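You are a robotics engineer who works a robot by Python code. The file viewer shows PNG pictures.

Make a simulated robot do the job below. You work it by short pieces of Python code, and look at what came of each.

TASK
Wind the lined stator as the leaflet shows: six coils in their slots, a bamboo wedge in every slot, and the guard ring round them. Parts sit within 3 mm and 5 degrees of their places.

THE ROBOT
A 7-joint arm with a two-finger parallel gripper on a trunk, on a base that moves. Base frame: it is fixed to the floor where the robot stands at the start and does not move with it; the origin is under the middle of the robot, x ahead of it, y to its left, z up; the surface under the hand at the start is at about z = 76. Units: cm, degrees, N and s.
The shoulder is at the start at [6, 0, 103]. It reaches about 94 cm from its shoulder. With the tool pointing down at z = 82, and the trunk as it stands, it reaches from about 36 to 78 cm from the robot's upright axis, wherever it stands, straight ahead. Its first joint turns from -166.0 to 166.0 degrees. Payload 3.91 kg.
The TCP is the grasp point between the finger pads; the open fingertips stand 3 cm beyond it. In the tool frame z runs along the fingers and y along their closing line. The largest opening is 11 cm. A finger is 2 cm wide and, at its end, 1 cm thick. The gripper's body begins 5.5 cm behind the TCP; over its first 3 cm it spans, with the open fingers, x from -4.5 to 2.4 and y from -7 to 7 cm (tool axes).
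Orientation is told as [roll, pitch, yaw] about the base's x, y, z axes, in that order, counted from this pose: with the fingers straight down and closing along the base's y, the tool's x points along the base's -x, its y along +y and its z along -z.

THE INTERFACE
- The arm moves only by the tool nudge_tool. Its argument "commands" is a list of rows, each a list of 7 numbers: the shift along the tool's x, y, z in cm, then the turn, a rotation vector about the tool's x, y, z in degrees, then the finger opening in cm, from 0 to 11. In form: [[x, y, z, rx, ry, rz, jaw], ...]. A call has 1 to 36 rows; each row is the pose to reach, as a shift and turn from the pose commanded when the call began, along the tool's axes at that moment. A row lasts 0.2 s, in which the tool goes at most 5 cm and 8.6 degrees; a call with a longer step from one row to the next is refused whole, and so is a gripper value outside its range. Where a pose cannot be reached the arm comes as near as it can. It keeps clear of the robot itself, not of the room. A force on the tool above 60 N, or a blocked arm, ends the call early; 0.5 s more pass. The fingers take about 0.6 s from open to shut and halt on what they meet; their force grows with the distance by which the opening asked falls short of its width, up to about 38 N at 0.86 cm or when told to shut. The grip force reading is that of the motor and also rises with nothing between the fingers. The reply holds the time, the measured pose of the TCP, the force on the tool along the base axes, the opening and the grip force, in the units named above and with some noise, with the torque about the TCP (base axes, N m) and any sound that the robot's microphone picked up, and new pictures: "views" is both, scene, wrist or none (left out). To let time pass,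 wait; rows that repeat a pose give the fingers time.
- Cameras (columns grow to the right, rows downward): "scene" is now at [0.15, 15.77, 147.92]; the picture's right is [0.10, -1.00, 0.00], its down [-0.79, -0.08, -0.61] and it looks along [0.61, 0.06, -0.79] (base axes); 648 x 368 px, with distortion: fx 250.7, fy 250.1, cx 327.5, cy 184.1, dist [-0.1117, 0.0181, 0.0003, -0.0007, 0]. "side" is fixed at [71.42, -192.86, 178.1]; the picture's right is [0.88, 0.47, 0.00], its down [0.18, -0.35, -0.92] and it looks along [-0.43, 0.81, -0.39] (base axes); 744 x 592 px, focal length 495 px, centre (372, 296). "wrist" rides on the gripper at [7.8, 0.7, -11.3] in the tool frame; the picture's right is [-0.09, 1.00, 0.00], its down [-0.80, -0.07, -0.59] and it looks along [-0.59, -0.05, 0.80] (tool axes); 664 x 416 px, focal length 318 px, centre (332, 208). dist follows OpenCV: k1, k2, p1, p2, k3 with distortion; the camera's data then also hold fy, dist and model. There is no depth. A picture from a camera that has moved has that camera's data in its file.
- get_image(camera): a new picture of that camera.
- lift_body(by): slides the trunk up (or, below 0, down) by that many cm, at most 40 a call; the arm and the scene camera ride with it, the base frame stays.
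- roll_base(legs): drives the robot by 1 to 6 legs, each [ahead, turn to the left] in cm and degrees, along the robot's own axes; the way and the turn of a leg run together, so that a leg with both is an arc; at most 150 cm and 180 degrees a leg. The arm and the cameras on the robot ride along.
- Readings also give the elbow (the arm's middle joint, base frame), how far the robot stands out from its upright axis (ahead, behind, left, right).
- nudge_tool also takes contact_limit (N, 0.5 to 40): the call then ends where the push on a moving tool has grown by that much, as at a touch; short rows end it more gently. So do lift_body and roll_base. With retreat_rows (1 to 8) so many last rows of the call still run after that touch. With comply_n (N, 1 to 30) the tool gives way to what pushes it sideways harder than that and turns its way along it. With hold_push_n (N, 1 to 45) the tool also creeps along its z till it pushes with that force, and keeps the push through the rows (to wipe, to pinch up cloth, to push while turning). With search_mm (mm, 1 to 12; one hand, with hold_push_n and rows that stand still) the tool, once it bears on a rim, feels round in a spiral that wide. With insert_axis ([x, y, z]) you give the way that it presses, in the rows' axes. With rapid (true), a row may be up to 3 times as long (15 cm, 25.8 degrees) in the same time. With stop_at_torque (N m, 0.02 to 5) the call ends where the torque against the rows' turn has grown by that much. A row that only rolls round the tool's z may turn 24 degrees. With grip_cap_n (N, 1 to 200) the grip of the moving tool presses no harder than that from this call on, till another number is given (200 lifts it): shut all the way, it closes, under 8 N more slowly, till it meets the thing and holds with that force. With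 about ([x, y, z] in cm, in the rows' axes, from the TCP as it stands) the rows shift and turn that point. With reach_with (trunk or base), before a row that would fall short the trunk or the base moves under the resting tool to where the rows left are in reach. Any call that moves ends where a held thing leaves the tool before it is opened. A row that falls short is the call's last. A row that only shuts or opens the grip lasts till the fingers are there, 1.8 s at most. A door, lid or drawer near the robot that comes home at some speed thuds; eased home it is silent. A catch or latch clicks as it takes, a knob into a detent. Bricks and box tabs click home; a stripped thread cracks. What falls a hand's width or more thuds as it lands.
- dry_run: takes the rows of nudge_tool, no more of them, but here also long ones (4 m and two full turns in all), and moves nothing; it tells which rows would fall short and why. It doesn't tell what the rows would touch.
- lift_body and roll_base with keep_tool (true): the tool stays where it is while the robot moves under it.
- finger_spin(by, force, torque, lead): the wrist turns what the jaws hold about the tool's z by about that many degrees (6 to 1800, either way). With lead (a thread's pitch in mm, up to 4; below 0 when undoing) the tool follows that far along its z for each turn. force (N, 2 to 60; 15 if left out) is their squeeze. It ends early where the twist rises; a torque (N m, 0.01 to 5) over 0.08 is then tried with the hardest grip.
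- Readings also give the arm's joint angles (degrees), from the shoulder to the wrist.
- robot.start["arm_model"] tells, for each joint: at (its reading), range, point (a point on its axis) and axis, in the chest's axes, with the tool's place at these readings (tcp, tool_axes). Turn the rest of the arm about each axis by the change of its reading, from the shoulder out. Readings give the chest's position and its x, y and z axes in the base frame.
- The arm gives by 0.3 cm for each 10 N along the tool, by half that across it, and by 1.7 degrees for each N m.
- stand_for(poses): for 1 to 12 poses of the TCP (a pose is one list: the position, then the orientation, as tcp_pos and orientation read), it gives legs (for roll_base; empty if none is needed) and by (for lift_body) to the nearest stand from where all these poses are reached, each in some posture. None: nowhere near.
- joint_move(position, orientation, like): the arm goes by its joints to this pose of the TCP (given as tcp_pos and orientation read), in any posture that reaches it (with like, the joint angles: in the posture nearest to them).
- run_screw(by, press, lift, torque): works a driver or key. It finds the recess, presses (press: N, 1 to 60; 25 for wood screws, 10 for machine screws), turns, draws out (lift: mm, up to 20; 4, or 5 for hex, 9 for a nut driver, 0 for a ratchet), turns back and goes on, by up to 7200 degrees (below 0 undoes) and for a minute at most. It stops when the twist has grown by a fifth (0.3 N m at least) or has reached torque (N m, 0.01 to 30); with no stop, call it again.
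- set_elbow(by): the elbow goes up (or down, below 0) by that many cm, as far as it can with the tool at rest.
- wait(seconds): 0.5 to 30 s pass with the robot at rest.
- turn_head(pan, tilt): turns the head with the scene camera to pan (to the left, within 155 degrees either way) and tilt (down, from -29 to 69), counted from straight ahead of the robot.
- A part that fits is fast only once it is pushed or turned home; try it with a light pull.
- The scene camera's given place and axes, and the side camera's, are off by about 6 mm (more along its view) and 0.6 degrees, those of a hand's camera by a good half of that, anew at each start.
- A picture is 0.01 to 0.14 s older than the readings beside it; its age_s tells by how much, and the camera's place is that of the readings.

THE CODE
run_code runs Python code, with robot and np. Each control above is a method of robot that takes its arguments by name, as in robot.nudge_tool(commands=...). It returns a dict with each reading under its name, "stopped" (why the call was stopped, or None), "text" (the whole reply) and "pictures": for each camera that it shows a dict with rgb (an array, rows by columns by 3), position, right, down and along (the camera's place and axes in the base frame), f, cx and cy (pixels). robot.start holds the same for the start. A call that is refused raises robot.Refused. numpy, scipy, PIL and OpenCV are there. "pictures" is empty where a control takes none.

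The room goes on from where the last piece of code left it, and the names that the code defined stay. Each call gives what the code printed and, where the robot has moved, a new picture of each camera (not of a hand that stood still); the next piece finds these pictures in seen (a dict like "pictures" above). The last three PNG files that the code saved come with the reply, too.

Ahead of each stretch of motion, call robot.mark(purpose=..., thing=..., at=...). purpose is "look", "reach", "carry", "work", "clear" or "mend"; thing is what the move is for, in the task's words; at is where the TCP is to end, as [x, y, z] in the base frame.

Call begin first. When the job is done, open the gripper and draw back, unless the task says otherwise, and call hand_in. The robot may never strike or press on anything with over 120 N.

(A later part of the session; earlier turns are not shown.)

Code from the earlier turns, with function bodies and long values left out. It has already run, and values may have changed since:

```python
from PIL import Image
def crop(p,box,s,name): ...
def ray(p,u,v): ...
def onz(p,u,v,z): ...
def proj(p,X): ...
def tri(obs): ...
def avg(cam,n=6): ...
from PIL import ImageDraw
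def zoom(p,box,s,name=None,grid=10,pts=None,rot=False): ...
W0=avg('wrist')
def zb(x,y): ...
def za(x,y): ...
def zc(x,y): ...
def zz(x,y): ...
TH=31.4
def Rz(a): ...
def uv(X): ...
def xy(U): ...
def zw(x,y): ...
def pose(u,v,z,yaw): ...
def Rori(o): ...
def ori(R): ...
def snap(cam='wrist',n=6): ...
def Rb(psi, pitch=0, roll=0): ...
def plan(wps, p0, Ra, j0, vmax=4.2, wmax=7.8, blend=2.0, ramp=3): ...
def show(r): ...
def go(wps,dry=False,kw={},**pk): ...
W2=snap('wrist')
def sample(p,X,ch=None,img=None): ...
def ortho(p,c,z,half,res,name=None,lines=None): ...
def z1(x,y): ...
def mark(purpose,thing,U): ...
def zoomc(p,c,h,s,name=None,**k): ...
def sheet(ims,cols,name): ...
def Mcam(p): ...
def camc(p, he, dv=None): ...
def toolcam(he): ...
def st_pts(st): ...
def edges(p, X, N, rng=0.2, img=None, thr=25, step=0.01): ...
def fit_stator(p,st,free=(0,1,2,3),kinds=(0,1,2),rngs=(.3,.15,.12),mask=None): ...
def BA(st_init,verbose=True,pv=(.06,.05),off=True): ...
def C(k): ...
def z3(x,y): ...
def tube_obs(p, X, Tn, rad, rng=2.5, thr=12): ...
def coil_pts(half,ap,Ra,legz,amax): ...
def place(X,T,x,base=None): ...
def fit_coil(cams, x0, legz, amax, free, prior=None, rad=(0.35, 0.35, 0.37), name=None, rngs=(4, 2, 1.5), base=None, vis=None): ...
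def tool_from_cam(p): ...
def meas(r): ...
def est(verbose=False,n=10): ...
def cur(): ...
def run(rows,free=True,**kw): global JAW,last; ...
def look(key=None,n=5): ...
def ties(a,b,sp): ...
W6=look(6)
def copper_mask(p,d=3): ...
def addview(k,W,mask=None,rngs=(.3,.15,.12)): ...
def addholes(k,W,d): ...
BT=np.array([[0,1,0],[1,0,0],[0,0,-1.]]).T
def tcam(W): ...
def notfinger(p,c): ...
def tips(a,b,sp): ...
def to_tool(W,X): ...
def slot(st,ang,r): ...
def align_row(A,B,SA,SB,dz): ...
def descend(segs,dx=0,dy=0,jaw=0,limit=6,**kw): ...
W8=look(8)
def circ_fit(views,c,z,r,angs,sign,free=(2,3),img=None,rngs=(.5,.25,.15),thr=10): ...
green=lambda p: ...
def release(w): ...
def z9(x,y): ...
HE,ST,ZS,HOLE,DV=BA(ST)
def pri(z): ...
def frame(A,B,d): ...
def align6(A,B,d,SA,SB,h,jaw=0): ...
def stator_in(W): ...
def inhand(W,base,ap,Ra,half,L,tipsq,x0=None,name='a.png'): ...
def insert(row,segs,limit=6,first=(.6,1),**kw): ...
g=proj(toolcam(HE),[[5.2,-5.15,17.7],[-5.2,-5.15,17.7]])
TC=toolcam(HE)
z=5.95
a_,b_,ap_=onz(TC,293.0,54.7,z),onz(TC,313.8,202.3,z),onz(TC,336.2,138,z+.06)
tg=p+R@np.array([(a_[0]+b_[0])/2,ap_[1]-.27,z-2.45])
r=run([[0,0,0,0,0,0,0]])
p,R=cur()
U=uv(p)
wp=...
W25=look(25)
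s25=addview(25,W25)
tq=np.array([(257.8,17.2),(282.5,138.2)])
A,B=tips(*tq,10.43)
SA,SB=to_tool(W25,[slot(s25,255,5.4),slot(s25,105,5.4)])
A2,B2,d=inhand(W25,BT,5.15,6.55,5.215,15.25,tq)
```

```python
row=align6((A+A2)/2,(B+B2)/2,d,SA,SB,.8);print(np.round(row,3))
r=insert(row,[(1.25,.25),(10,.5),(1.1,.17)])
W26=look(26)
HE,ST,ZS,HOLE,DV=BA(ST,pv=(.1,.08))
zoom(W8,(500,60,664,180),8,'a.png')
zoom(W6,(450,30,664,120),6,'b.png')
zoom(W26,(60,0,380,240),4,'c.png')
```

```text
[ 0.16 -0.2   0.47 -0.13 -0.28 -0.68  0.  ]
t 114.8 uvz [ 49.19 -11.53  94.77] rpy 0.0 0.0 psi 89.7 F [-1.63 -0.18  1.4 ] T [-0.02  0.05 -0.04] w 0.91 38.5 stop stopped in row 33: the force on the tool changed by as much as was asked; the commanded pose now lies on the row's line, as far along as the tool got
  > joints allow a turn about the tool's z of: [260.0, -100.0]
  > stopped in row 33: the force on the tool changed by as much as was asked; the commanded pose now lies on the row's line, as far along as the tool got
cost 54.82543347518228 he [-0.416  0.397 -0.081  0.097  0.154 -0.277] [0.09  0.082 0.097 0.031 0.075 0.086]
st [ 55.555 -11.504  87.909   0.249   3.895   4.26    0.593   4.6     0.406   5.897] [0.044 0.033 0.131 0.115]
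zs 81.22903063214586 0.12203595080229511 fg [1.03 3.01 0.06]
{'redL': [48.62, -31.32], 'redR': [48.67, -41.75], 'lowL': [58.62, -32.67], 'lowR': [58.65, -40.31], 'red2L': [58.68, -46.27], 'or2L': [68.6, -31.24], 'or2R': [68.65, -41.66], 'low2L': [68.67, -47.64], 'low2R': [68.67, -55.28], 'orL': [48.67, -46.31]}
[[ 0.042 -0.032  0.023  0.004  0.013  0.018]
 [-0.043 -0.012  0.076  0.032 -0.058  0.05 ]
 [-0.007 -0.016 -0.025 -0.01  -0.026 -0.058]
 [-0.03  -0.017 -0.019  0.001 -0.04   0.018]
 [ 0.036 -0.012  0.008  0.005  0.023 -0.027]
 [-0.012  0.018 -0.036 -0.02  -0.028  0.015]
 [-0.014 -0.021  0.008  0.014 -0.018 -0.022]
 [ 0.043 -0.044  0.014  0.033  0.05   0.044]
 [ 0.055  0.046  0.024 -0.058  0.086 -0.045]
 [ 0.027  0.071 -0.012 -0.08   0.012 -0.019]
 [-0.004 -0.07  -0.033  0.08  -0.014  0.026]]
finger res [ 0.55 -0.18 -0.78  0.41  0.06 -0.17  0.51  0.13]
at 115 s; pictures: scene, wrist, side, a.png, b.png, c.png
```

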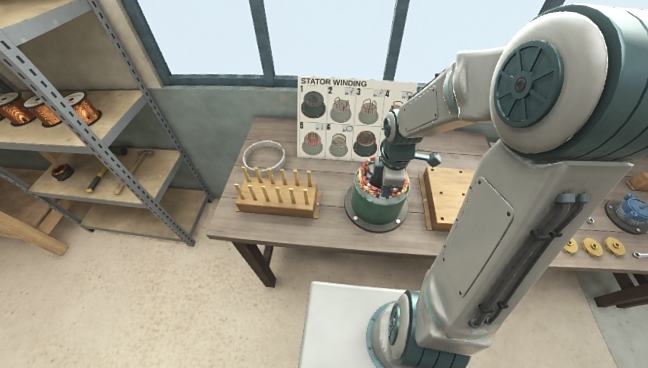

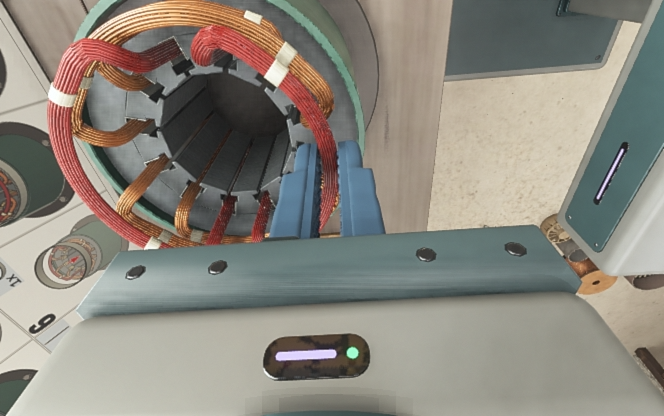

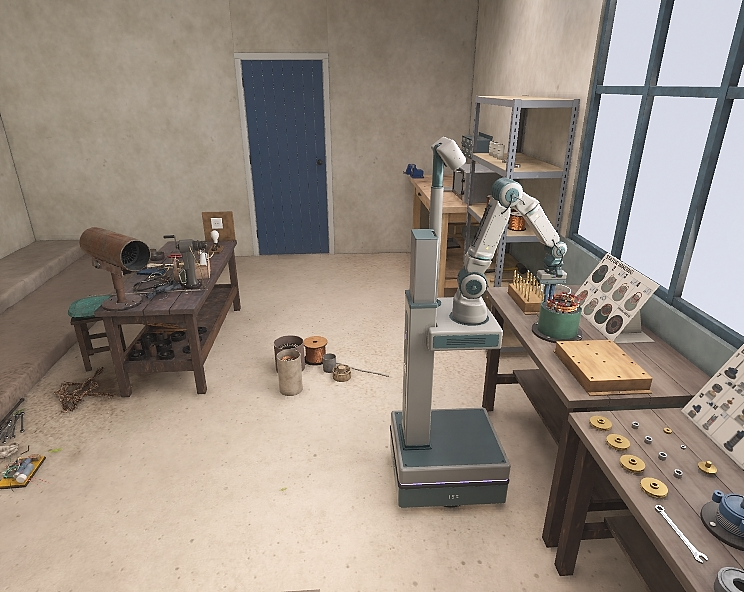

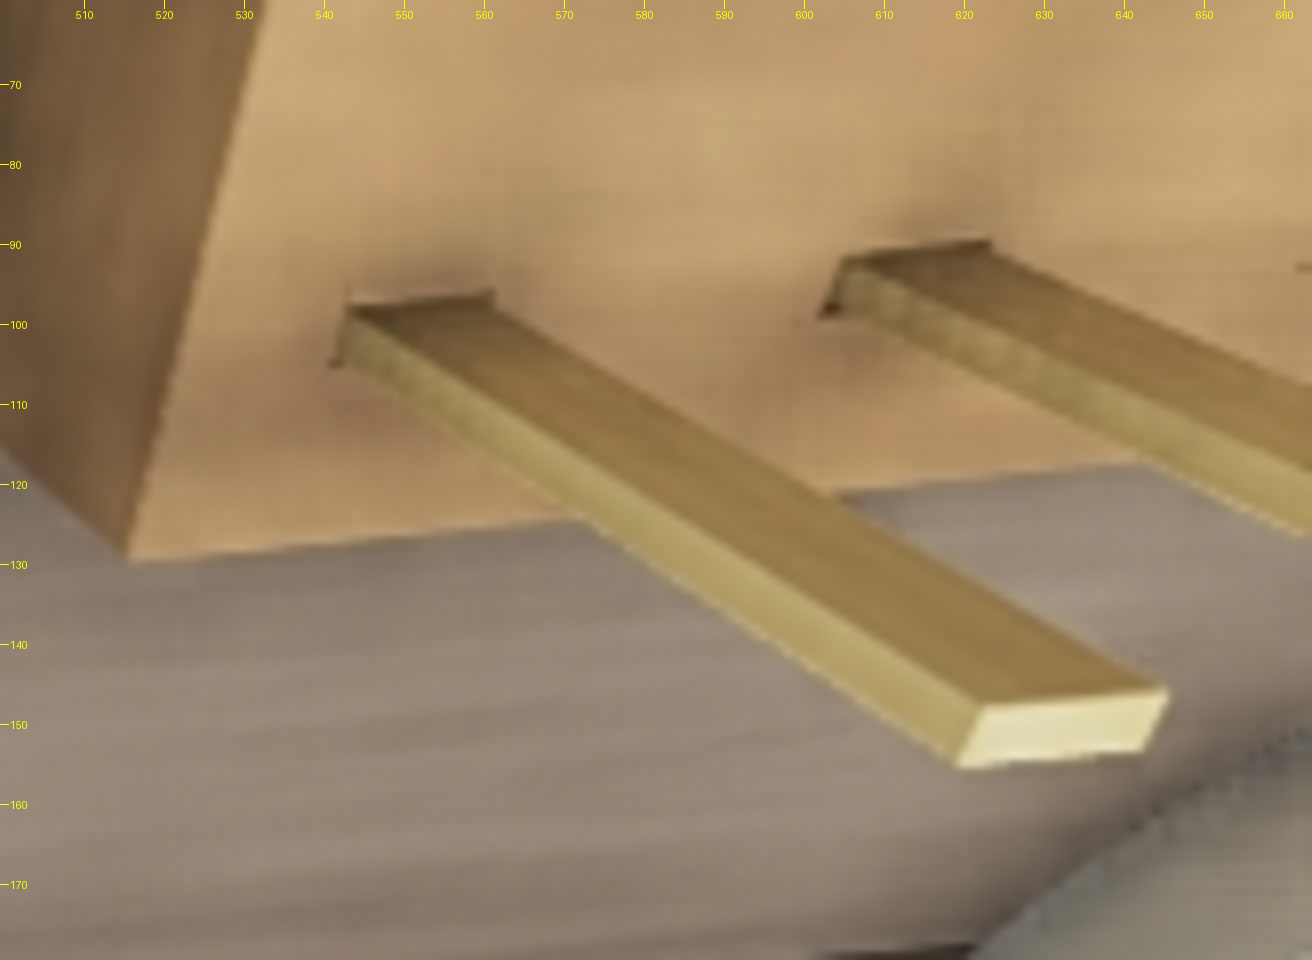

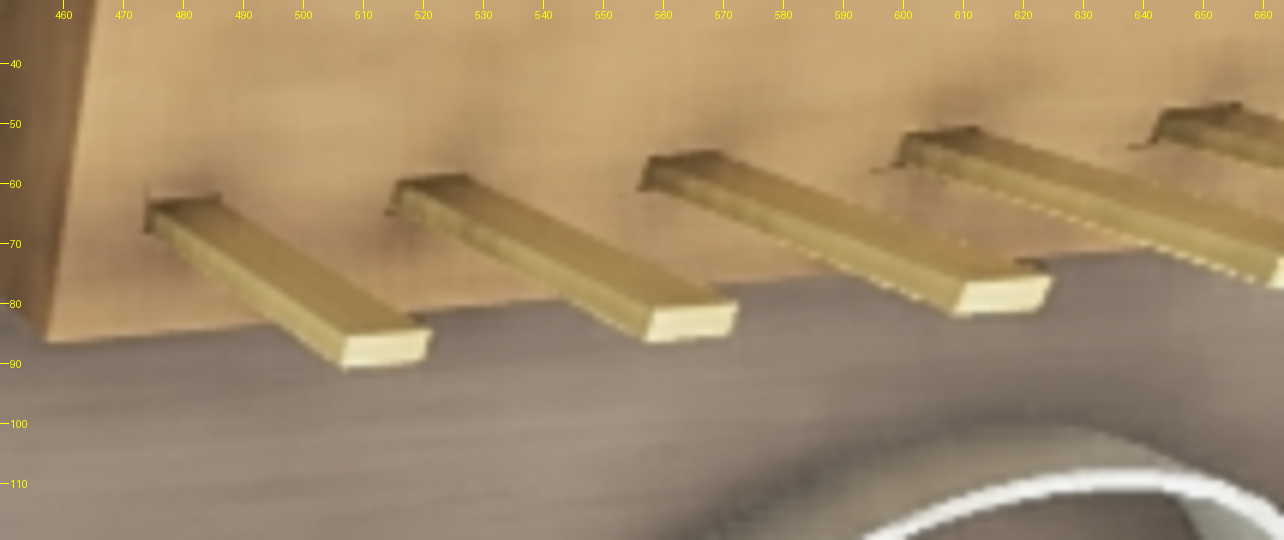

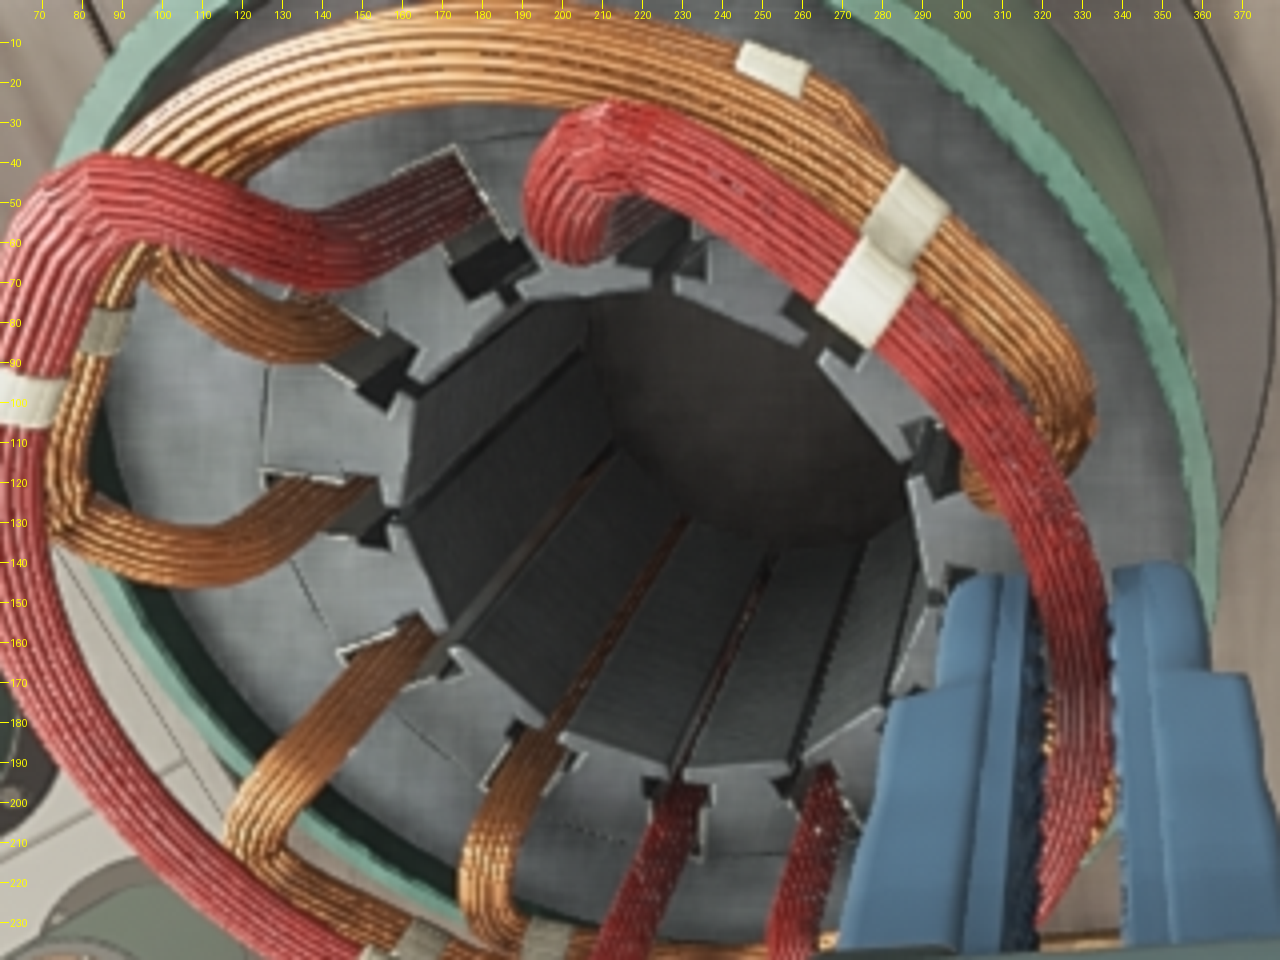

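```python
def zf(box,s): return lambda x,y:(box[0]+x/s-.5,box[1]+y/s-.5)
f8,f6,f1=zf((500,60),8),zf((450,30),6),zf((410,0),5)
Q=[]
for a,b,c in zip([(981,706),(1168,688),(1141,750),(957,768)],[(344,337),(431,330),(424,362),(342,369)],[(333,402),(390,398),(388,420),(332,424)]):
    X,e=tri([(C(8),*f8(*a)),(C(6),*f6(*b)),(C(1),*f1(*c))]);Q.append(uv(X));print(uv(X),e)
zt=np.mean(Q,0)[2]
for a,b,c in [((345,303),(148,203),(222,315)),((494,290),(220,193),(273,311)),((330,366),(145,233),(220,333))]:
    X,e=tri([(C(8),*f8(*a)),(C(6),*f6(*b)),(C(1),*f1(*c))]);print('hole',uv(X),e)
for a in [(361,411),(566,391),(772,370),(983,348),(1196,326)]: print(uv(onz(C(1),*f1(*a),zt)))
for a in [(385,349),(692,322),(1001,295)]: print(uv(onz(C(6),*f6(*a),zt)))
print('near row',uv(onz(C(1),*f1(432,21),zt)),uv(onz(C(0),*zc(1137,20),zt)))
ortho(C(1),(55,20),zt,14,0.025,'a.png')
ortho(C(1),(71,29),79.2,11,0.02,'b.png')
```

```text
[56.75 10.45 88.86] [array([ 0.2, -0.1]), array([-0.2, -0.1]), array([0.1, 0.1])]
[56.79 11.69 88.78] [array([ 0.3, -0.1]), array([-0.4,  0.1]), array([ 0.2, -0. ])]
[57.24 11.72 88.78] [array([ 0.2, -0.2]), array([-0.2,  0.2]), array([ 0.1, -0. ])]
[57.22 10.53 88.82] [array([ 0.5, -0.3]), array([-0.4,  0. ]), array([0.1, 0.1])]
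hole [56.81 10.63 80.74] [array([-0.,  0.]), array([0.1, 0. ]), array([-0., -0.])]
hole [56.75 11.81 80.92] [array([-0. , -0.1]), array([0.3, 0.5]), array([-0.2, -0.3])]
hole [57.24 10.55 80.97] [array([ 0.7, -0.8]), array([-0.2, -0. ]), array([-0.2,  0.5])]
[57.   11.09 88.81]
[56.99 15.34 88.81]
[56.96 19.54 88.81]
[56.92 23.78 88.81]
[56.88 28.01 88.81]
[56.99 11.12 88.81]
[56.96 15.34 88.81]
[56.94 19.54 88.81]
near row [49.97 11.08 88.81] [56.99 11.1  88.81]
at 115 s; pictures: a.png, b.png
```

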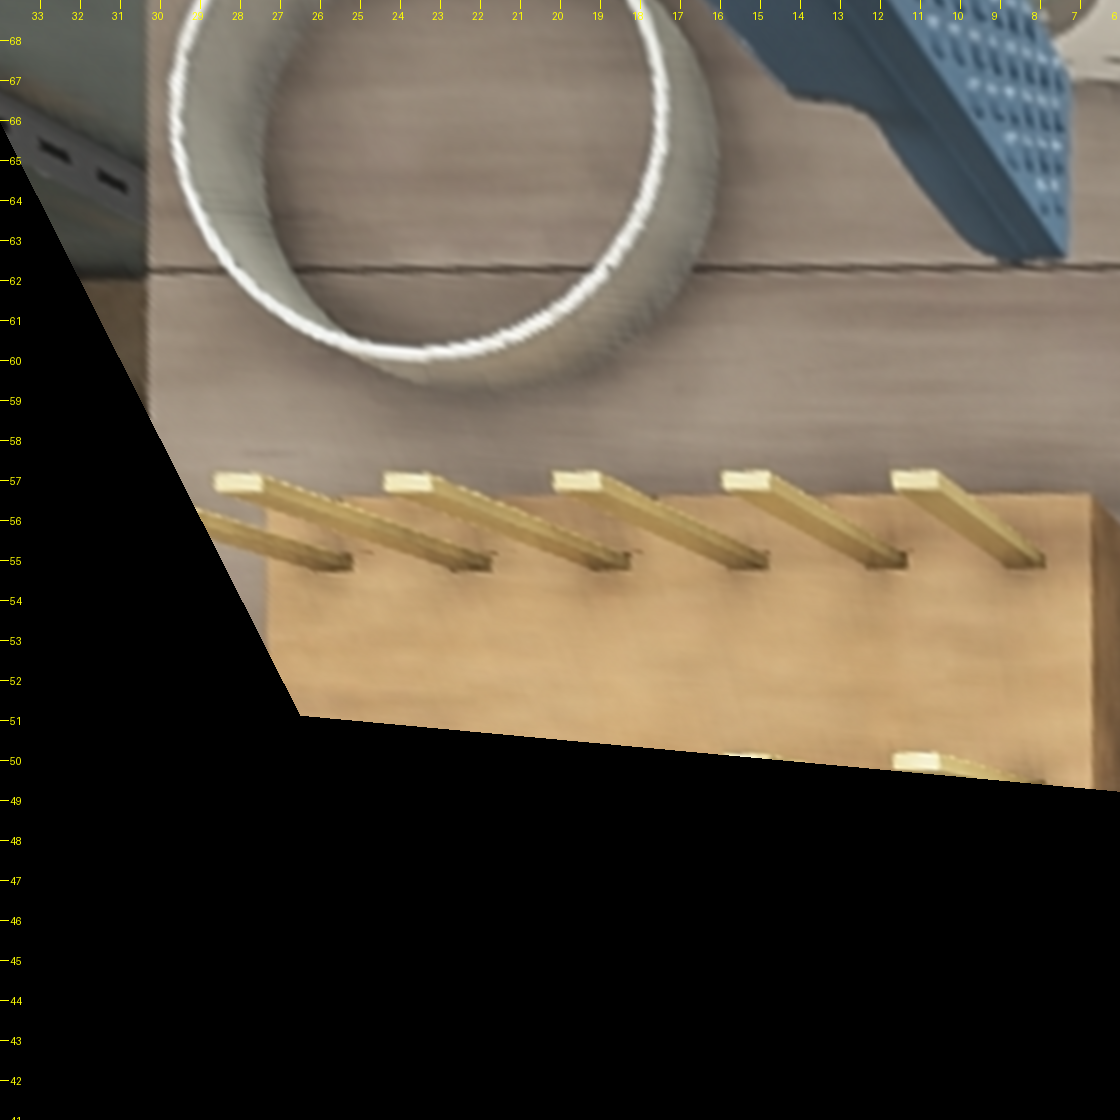

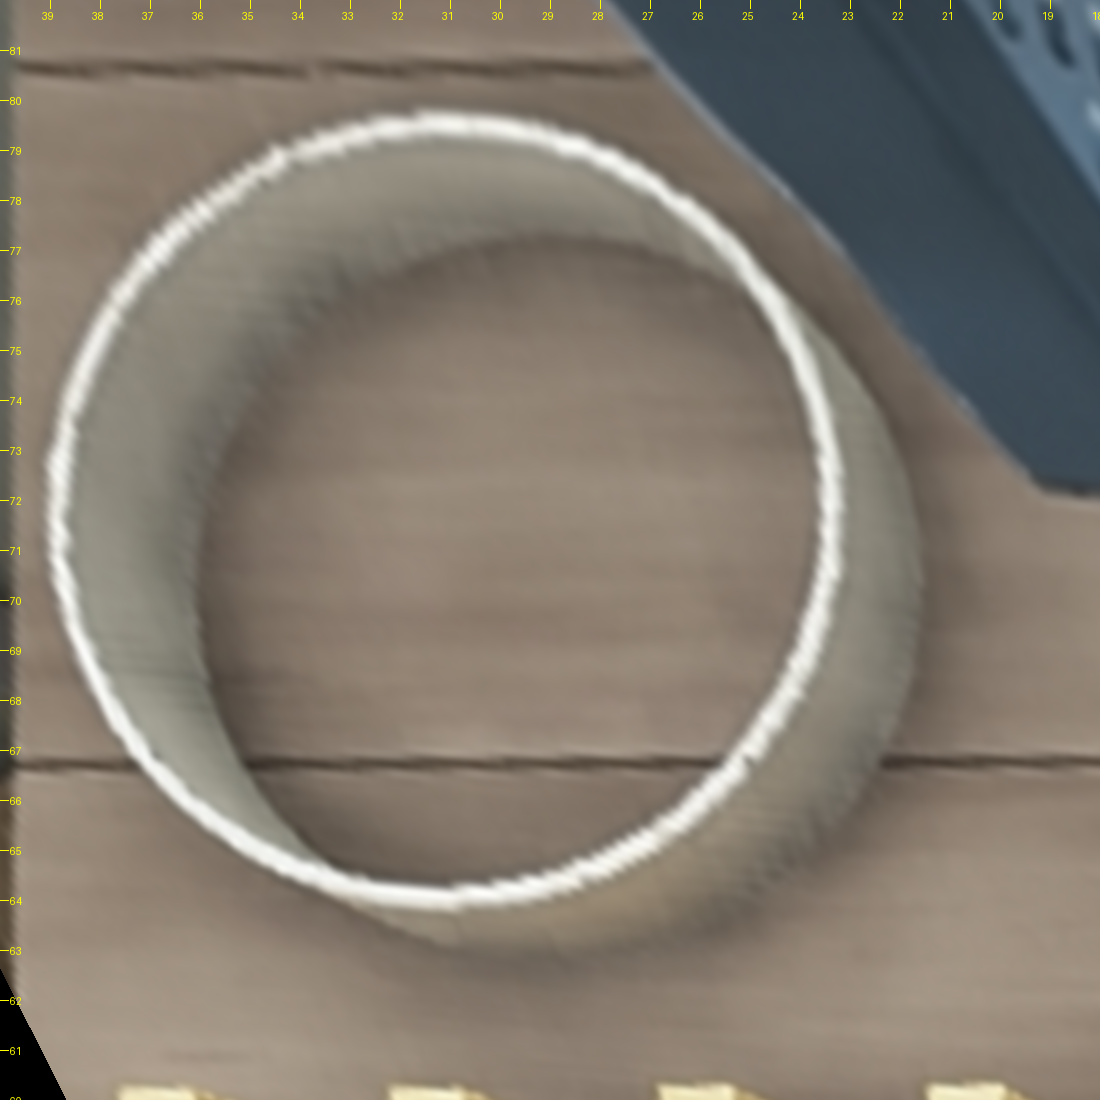

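```python
WP=[(u-.0044*4.21*k,11.1+4.21*k) for k in range(6) for u in (49.99,57.0)]
mark('clear','second red coil',[49.2,-11.5,99])
release(2.2)
mark('reach','bamboo wedge',[WP[0][0],WP[0][1],90.5])
p,R=cur();U=uv(p)
go([(xy([U[0],U[1],98.5]),None,2.2),(xy([49.6,3,98]),Rb(90.25),1.8),(xy([*WP[0],96]),None,1.8),(xy([*WP[0],93.3]),None,1.8,2.5)])
W27=look(27)
zoom(W27,(230,0,450,240),5,'a.png')
print(uv(tool_from_cam(W27)[0]),uv(cur()[0]),ori(cur()[1]))
```

```text
t 115.3 uvz [ 49.21 -11.51  94.76] rpy 0.0 0.0 psi 89.7 F [-1.25  0.64  0.4 ] T [ 0.02 -0.01 -0.01] w 2.18 0.1 stop None
  > mean force: [-0.32, -0.01, 0.3]
  > joints allow a turn about the tool's z of: [260.0, -100.0]
t 117.8 uvz [50.07 11.1  93.3 ] rpy 0.2 -0.3 psi 90.3 F [-0.55 -0.13  0.5 ] T [-0.    0.04 -0.02] w 1.81 0.1 stop None
  > joints allow a turn about the tool's z of: [280.0, -170.0]
[49.71 10.96 93.28] [49.92 11.06 93.32] [  0.13  -0.13 121.7 ]
at 118 s; pictures: scene, wrist, side, a.png
```

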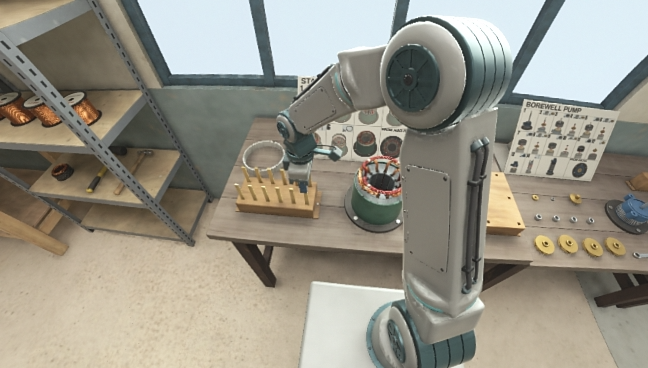

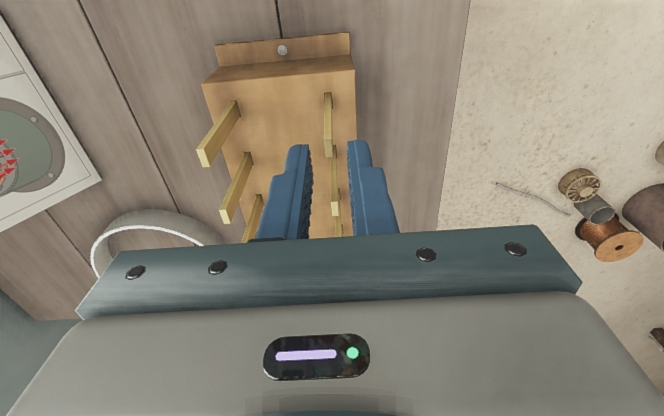

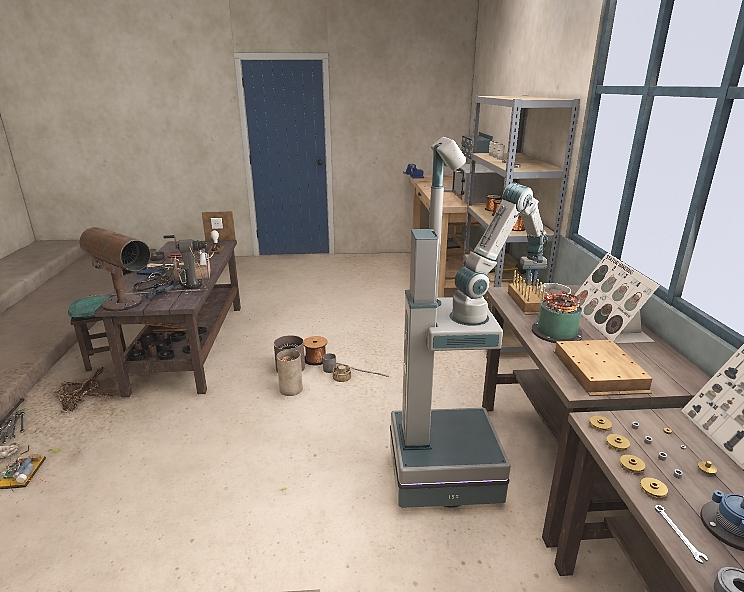

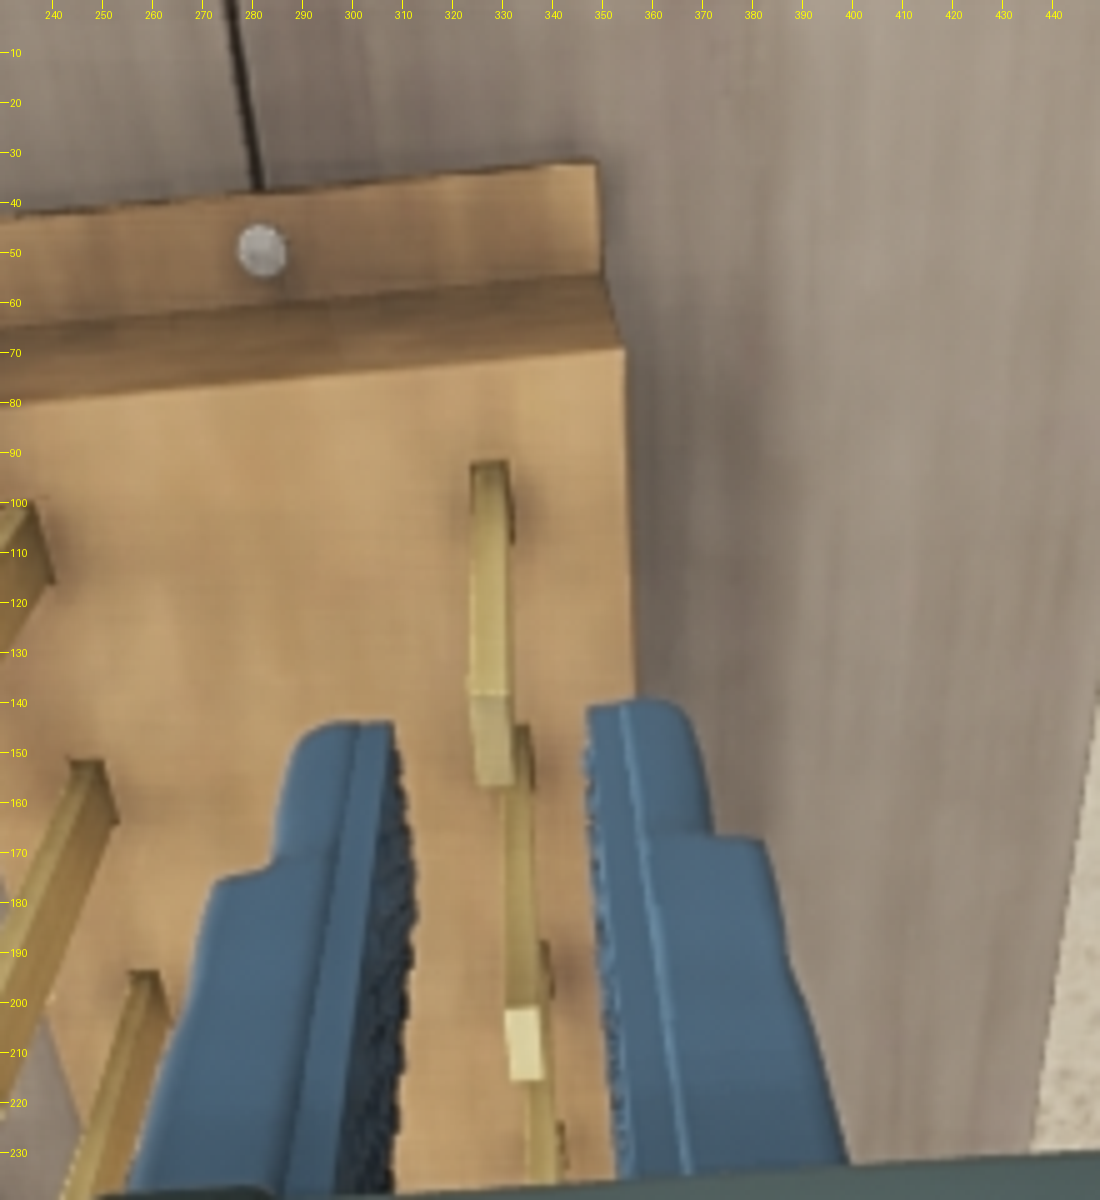

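```python
TC=toolcam(HE);f=zf((230,0),5)
for z in (4.4,4.5,4.6):
    print(z,[onz(TC,*f(*a),z)[:2] for a in [(469,695),(511,692),(514,785),(476,787),(524,1044)]])
print([onz(TC,*f(*a),12.4)[:2] for a in [(470,463),(508,460),(515,541)]])
zoom(W27,(185,90,275,235),7,'a.png')
```

```text
4.4 [array([ 0.63, -0.28]), array([0.63, 0.18]), array([-0.49,  0.12]), array([-0.48, -0.31]), array([-4.13, -0.06])]
4.5 [array([ 0.59, -0.28]), array([0.58, 0.17]), array([-0.54,  0.11]), array([-0.53, -0.32]), array([-4.2 , -0.06])]
4.6 [array([ 0.54, -0.29]), array([0.54, 0.17]), array([-0.59,  0.11]), array([-0.58, -0.32]), array([-4.28, -0.07])]
[array([ 0.67, -0.39]), array([0.66, 0.17]), array([-0.55,  0.18])]
at 118 s; pictures: a.png
```

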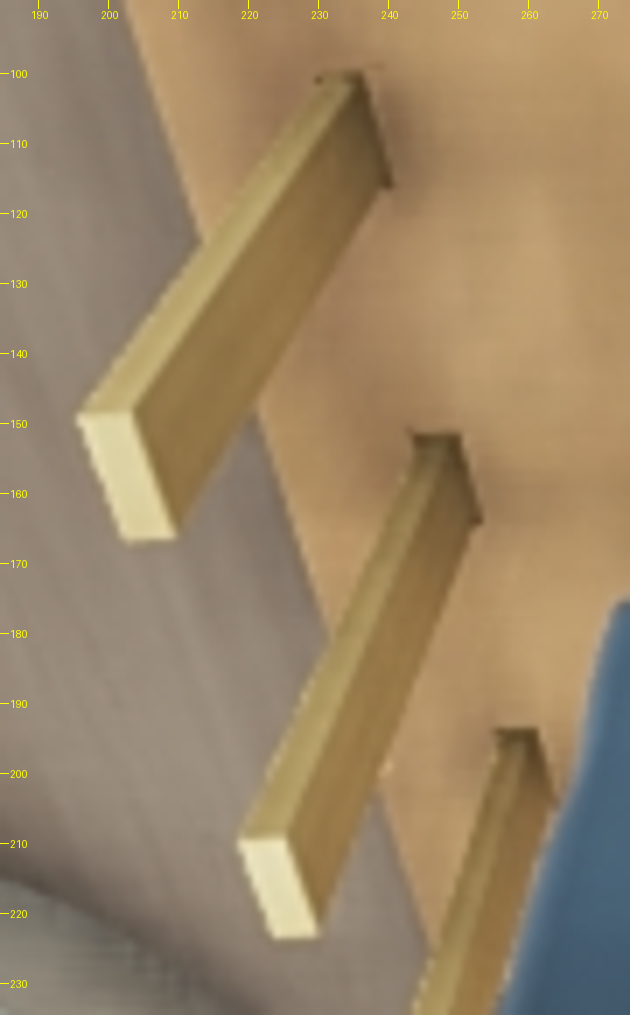

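```python
run([[.04,-.08,z,0,0,0,1.8] for z in (1.5,2.5,2.75)])
r=run([[0,0,0,0,0,0,0]])
assert .2<r['width']<.7
W28=look(28)
def slot_ortho(c,st,ang,res=.004,z=None):
    a=np.radians(ang+st[3]);e=np.array([np.cos(a),np.sin(a),0]);t=np.array([-e[1],e[0],0])
    rr=np.arange(6.1,3.7,-res);tt=np.arange(.9,-.9,-res)
    X=(np.array([st[0],st[1],st[2] if z is None else z])+rr[:,None,None]*e+tt[None,:,None]*t)@Rz(TH).T
    im=Image.fromarray(np.clip(sample(c,X),0,255).astype(np.uint8));d=ImageDraw.Draw(im)
    for k in np.arange(3.8,6.1,.1): y=(6.1-k)/res;d.line([0,y,10,y],fill='yellow');d.text((12,y-5),'%.1f'%k,fill='yellow')
    for k in np.arange(-.8,.81,.2): x=(.9-k)/res;d.line([x,0,x,10],fill='yellow');d.text((x-8,12),'%.1f'%k,fill='yellow')
    return im
sheet([slot_ortho(C(8),ST,a) for a in (165,195,225,105,255,315)],3,'a.png')
zoom(W28,(270,40,400,240),5,'b.png')
```

```text
t 118.7 uvz [49.93 11.09 90.53] rpy 0.2 -0.3 psi 90.3 F [ 0.07 -0.27  0.4 ] T [-0.02  0.03  0.01] w 1.81 0.1 stop None
  > joints allow a turn about the tool's z of: [280.0, -170.0]
t 119.7 uvz [50.08 11.05 90.6 ] rpy 0.2 -0.3 psi 90.3 F [ 0.2  -0.24  0.  ] T [-0.01 -0.01  0.01] w 0.32 38.3 stop None
  > mean force: [-0.19, 0.34, -0.11]
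  > joints allow a turn about the tool's z of: [280.0, -170.0]
at 120 s; pictures: scene, wrist, side, a.png, b.png
```

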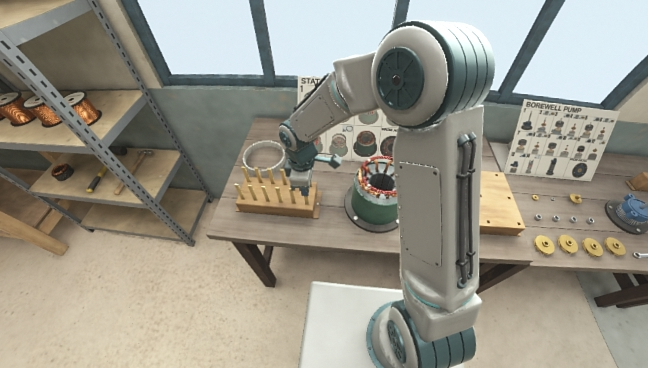

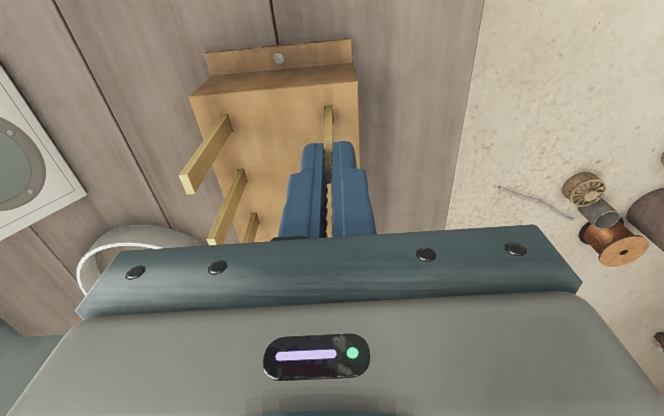

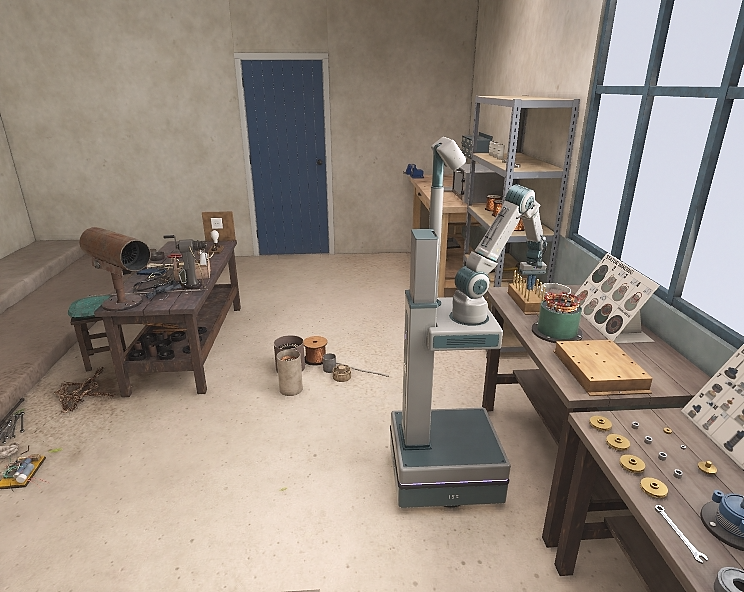

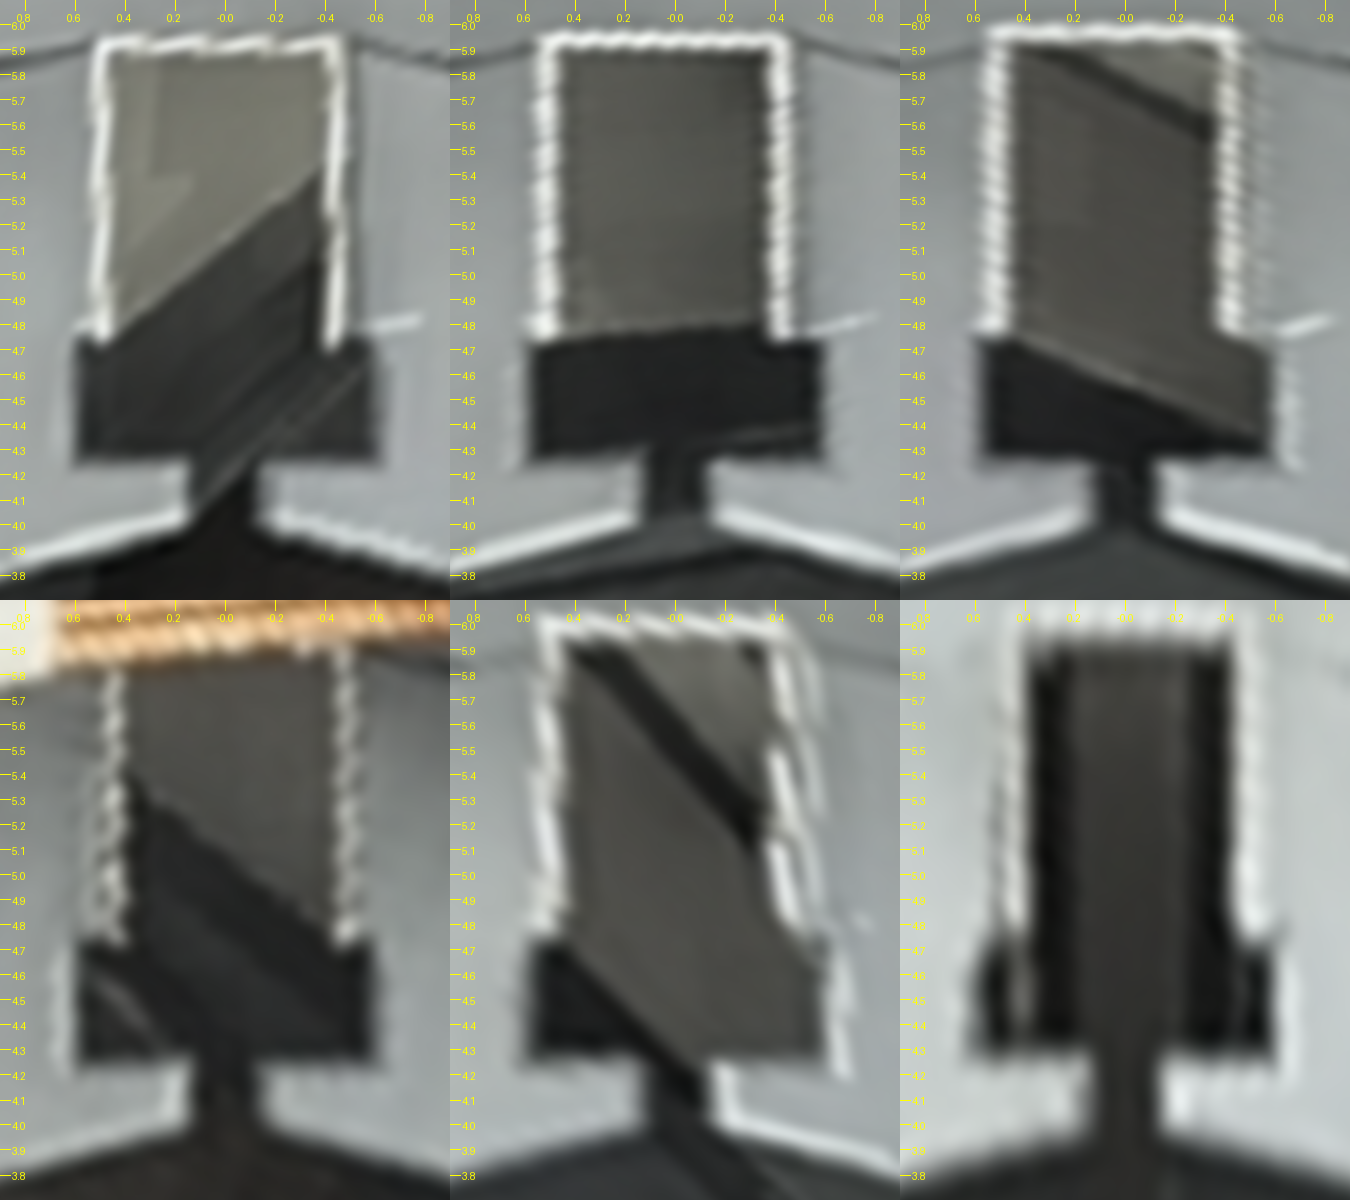

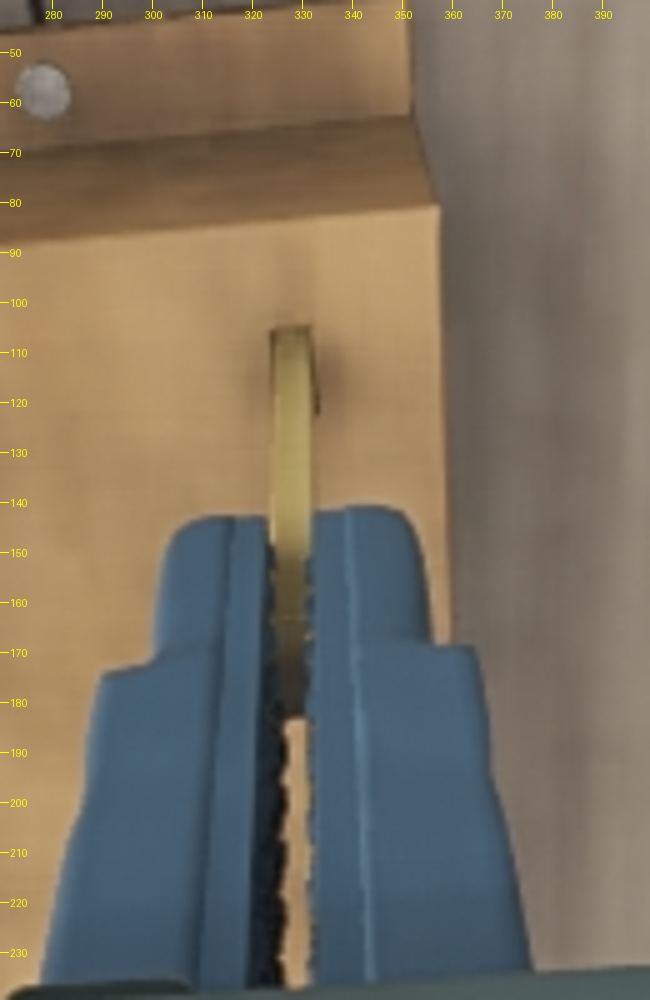

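```python
def slot_uv(ang,r=4.51): a=np.radians(ang+ST[3]);return np.array([ST[0]+r*np.cos(a),ST[1]+r*np.sin(a)])
def carry_wedge(ang,psi,zh=103.4,dry=False,rr=4.45):
    s=slot_uv(ang,rr);mark('carry','bamboo wedge',[*slot_uv(ang),95.5])
    p,R=cur();U=uv(p);ps0=(ori(R)[2]-TH+180)%360-180
    dirn=U[:2]-ST[:2];dirn/=np.linalg.norm(dirn);m=ST[:2]+dirn*11
    fr=np.linalg.norm(m-U[:2])/(np.linalg.norm(m-U[:2])+np.linalg.norm(s-m))
    wp=[(xy([U[0],U[1],U[2]+7]),None,0,2.4),(xy([*m,108.6]),Rb(ps0+(psi+ST[3]-ps0)*fr),0),(xy([*s,108.6]),Rb(psi+ST[3]),0),(xy([*s,zh]),None,0,2.4)]
    return go(wp,blend=1.8,dry=dry)
carry_wedge(165,75)
W29=look(29)
s29=addview(29,W29)
zoom(W29,(200,0,400,160),6,'a.png')
zoomc(W29,(326,92),22,20,'b.png',grid=5)
```

```text
t 122.8 uvz [ 51.41 -10.21 103.45] rpy -0.1 0.2 psi 75.3 F [ 0.32 -0.43  0.8 ] T [-0.04  0.   -0.01] w 0.32 38.5 stop None
  > joints allow a turn about the tool's z of: [240.0, -110.0]
stator here [ 55.383 -11.429  87.91    0.343] 0.11 97
at 123 s; pictures: scene, wrist, side, a.png, b.png
```

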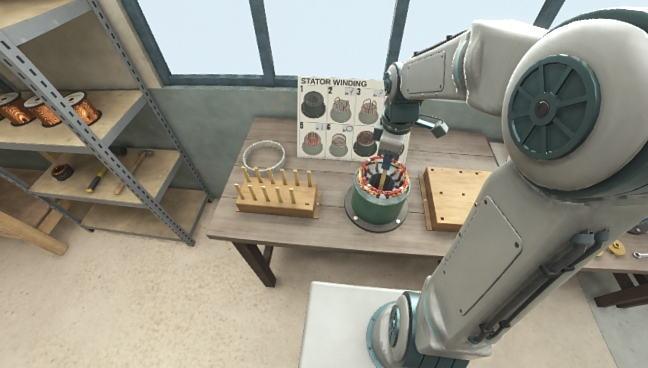

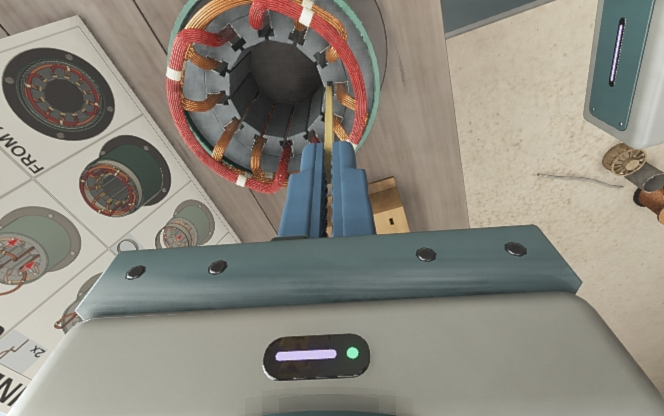

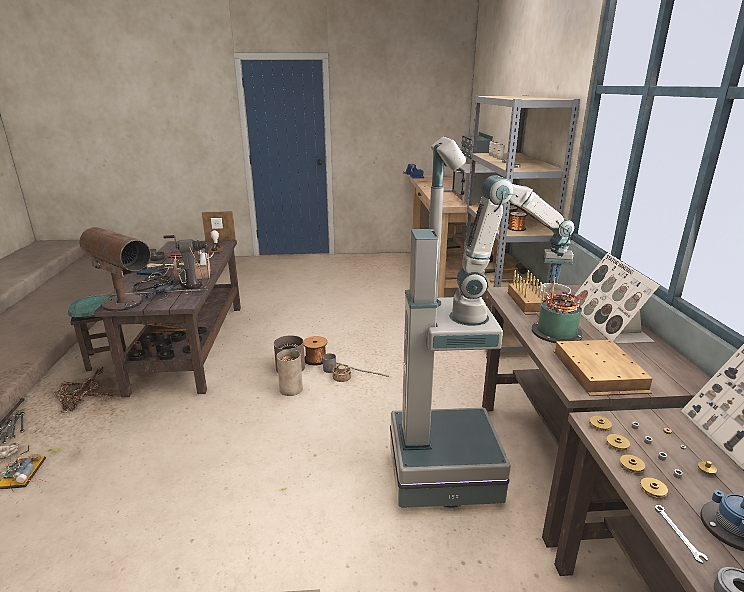

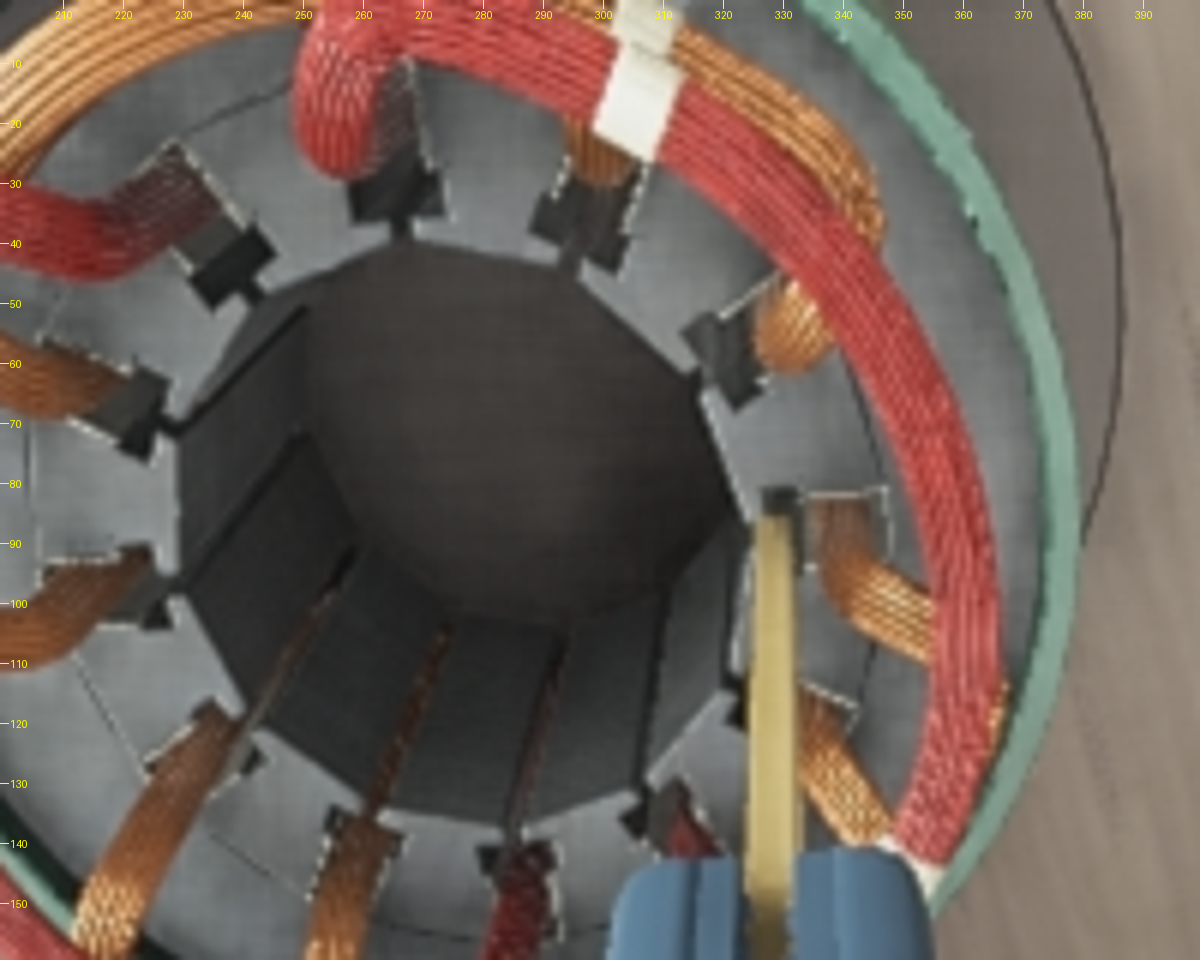

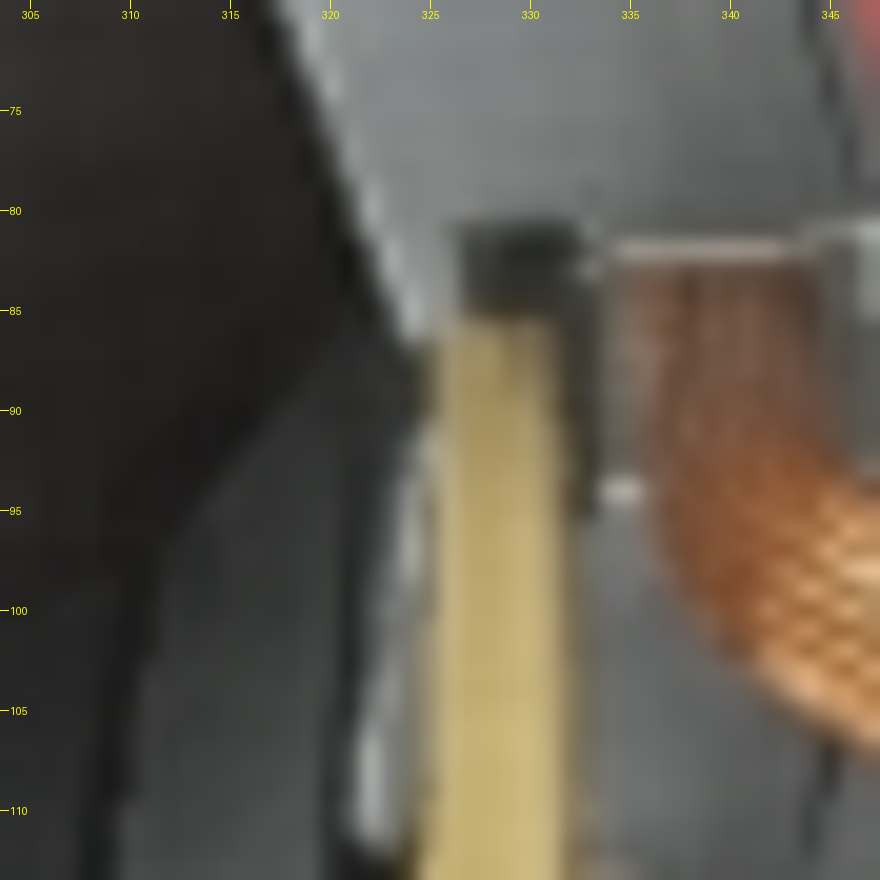

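```python
TC=toolcam(HE)
for z in (13.5,14,14.5): print(z,onz(TC,328.2,85.4,z),onz(TC,325.5,85.4,z)[1],onz(TC,331,85.4,z)[1])
G=to_tool(W29,[slot(s29,165,4.51)]);print('groove',G, onz(TC,329.6,80.5,G[0,2]),onz(TC,326.4,83,G[0,2]))
S_=snap('scene');D_=snap('side')
sheet([zoomc(S_,(385,175),25,14,grid=5),zoomc(D_,(555,293),25,14,grid=5)],2,'b.png')
p,R=cur()
for z in (3,13.5,14.5): print(z,proj(S_,p+R[:,2]*z),proj(D_,p+R[:,2]*z))
zoom(W2,(395,120,470,175),12,'a.png',rot=True,grid=0)
zoom(W0,(600,150,664,200),14,'c.png',rot=True,grid=0)
```

```text
13.5 [ 0.81 -0.04 13.5 ] -0.24128374731507918 0.1781056232617544
14 [ 0.67 -0.05 14.  ] -0.2604412867854411 0.16730418166280803
14.5 [ 0.52 -0.07 14.5 ] -0.279598826255803 0.15650274006386156
groove [[ 0.    0.05 15.51]] [ 0.62  0.05 15.51] [ 0.44 -0.23 15.51]
3 [[382.52 167.76]] [[555.88 281.96]]
13.5 [[376.24 191.9 ]] [[552.36 304.42]]
14.5 [[375.71 193.91]] [[552.03 306.51]]
at 123 s; pictures: b.png, a.png, c.png
```

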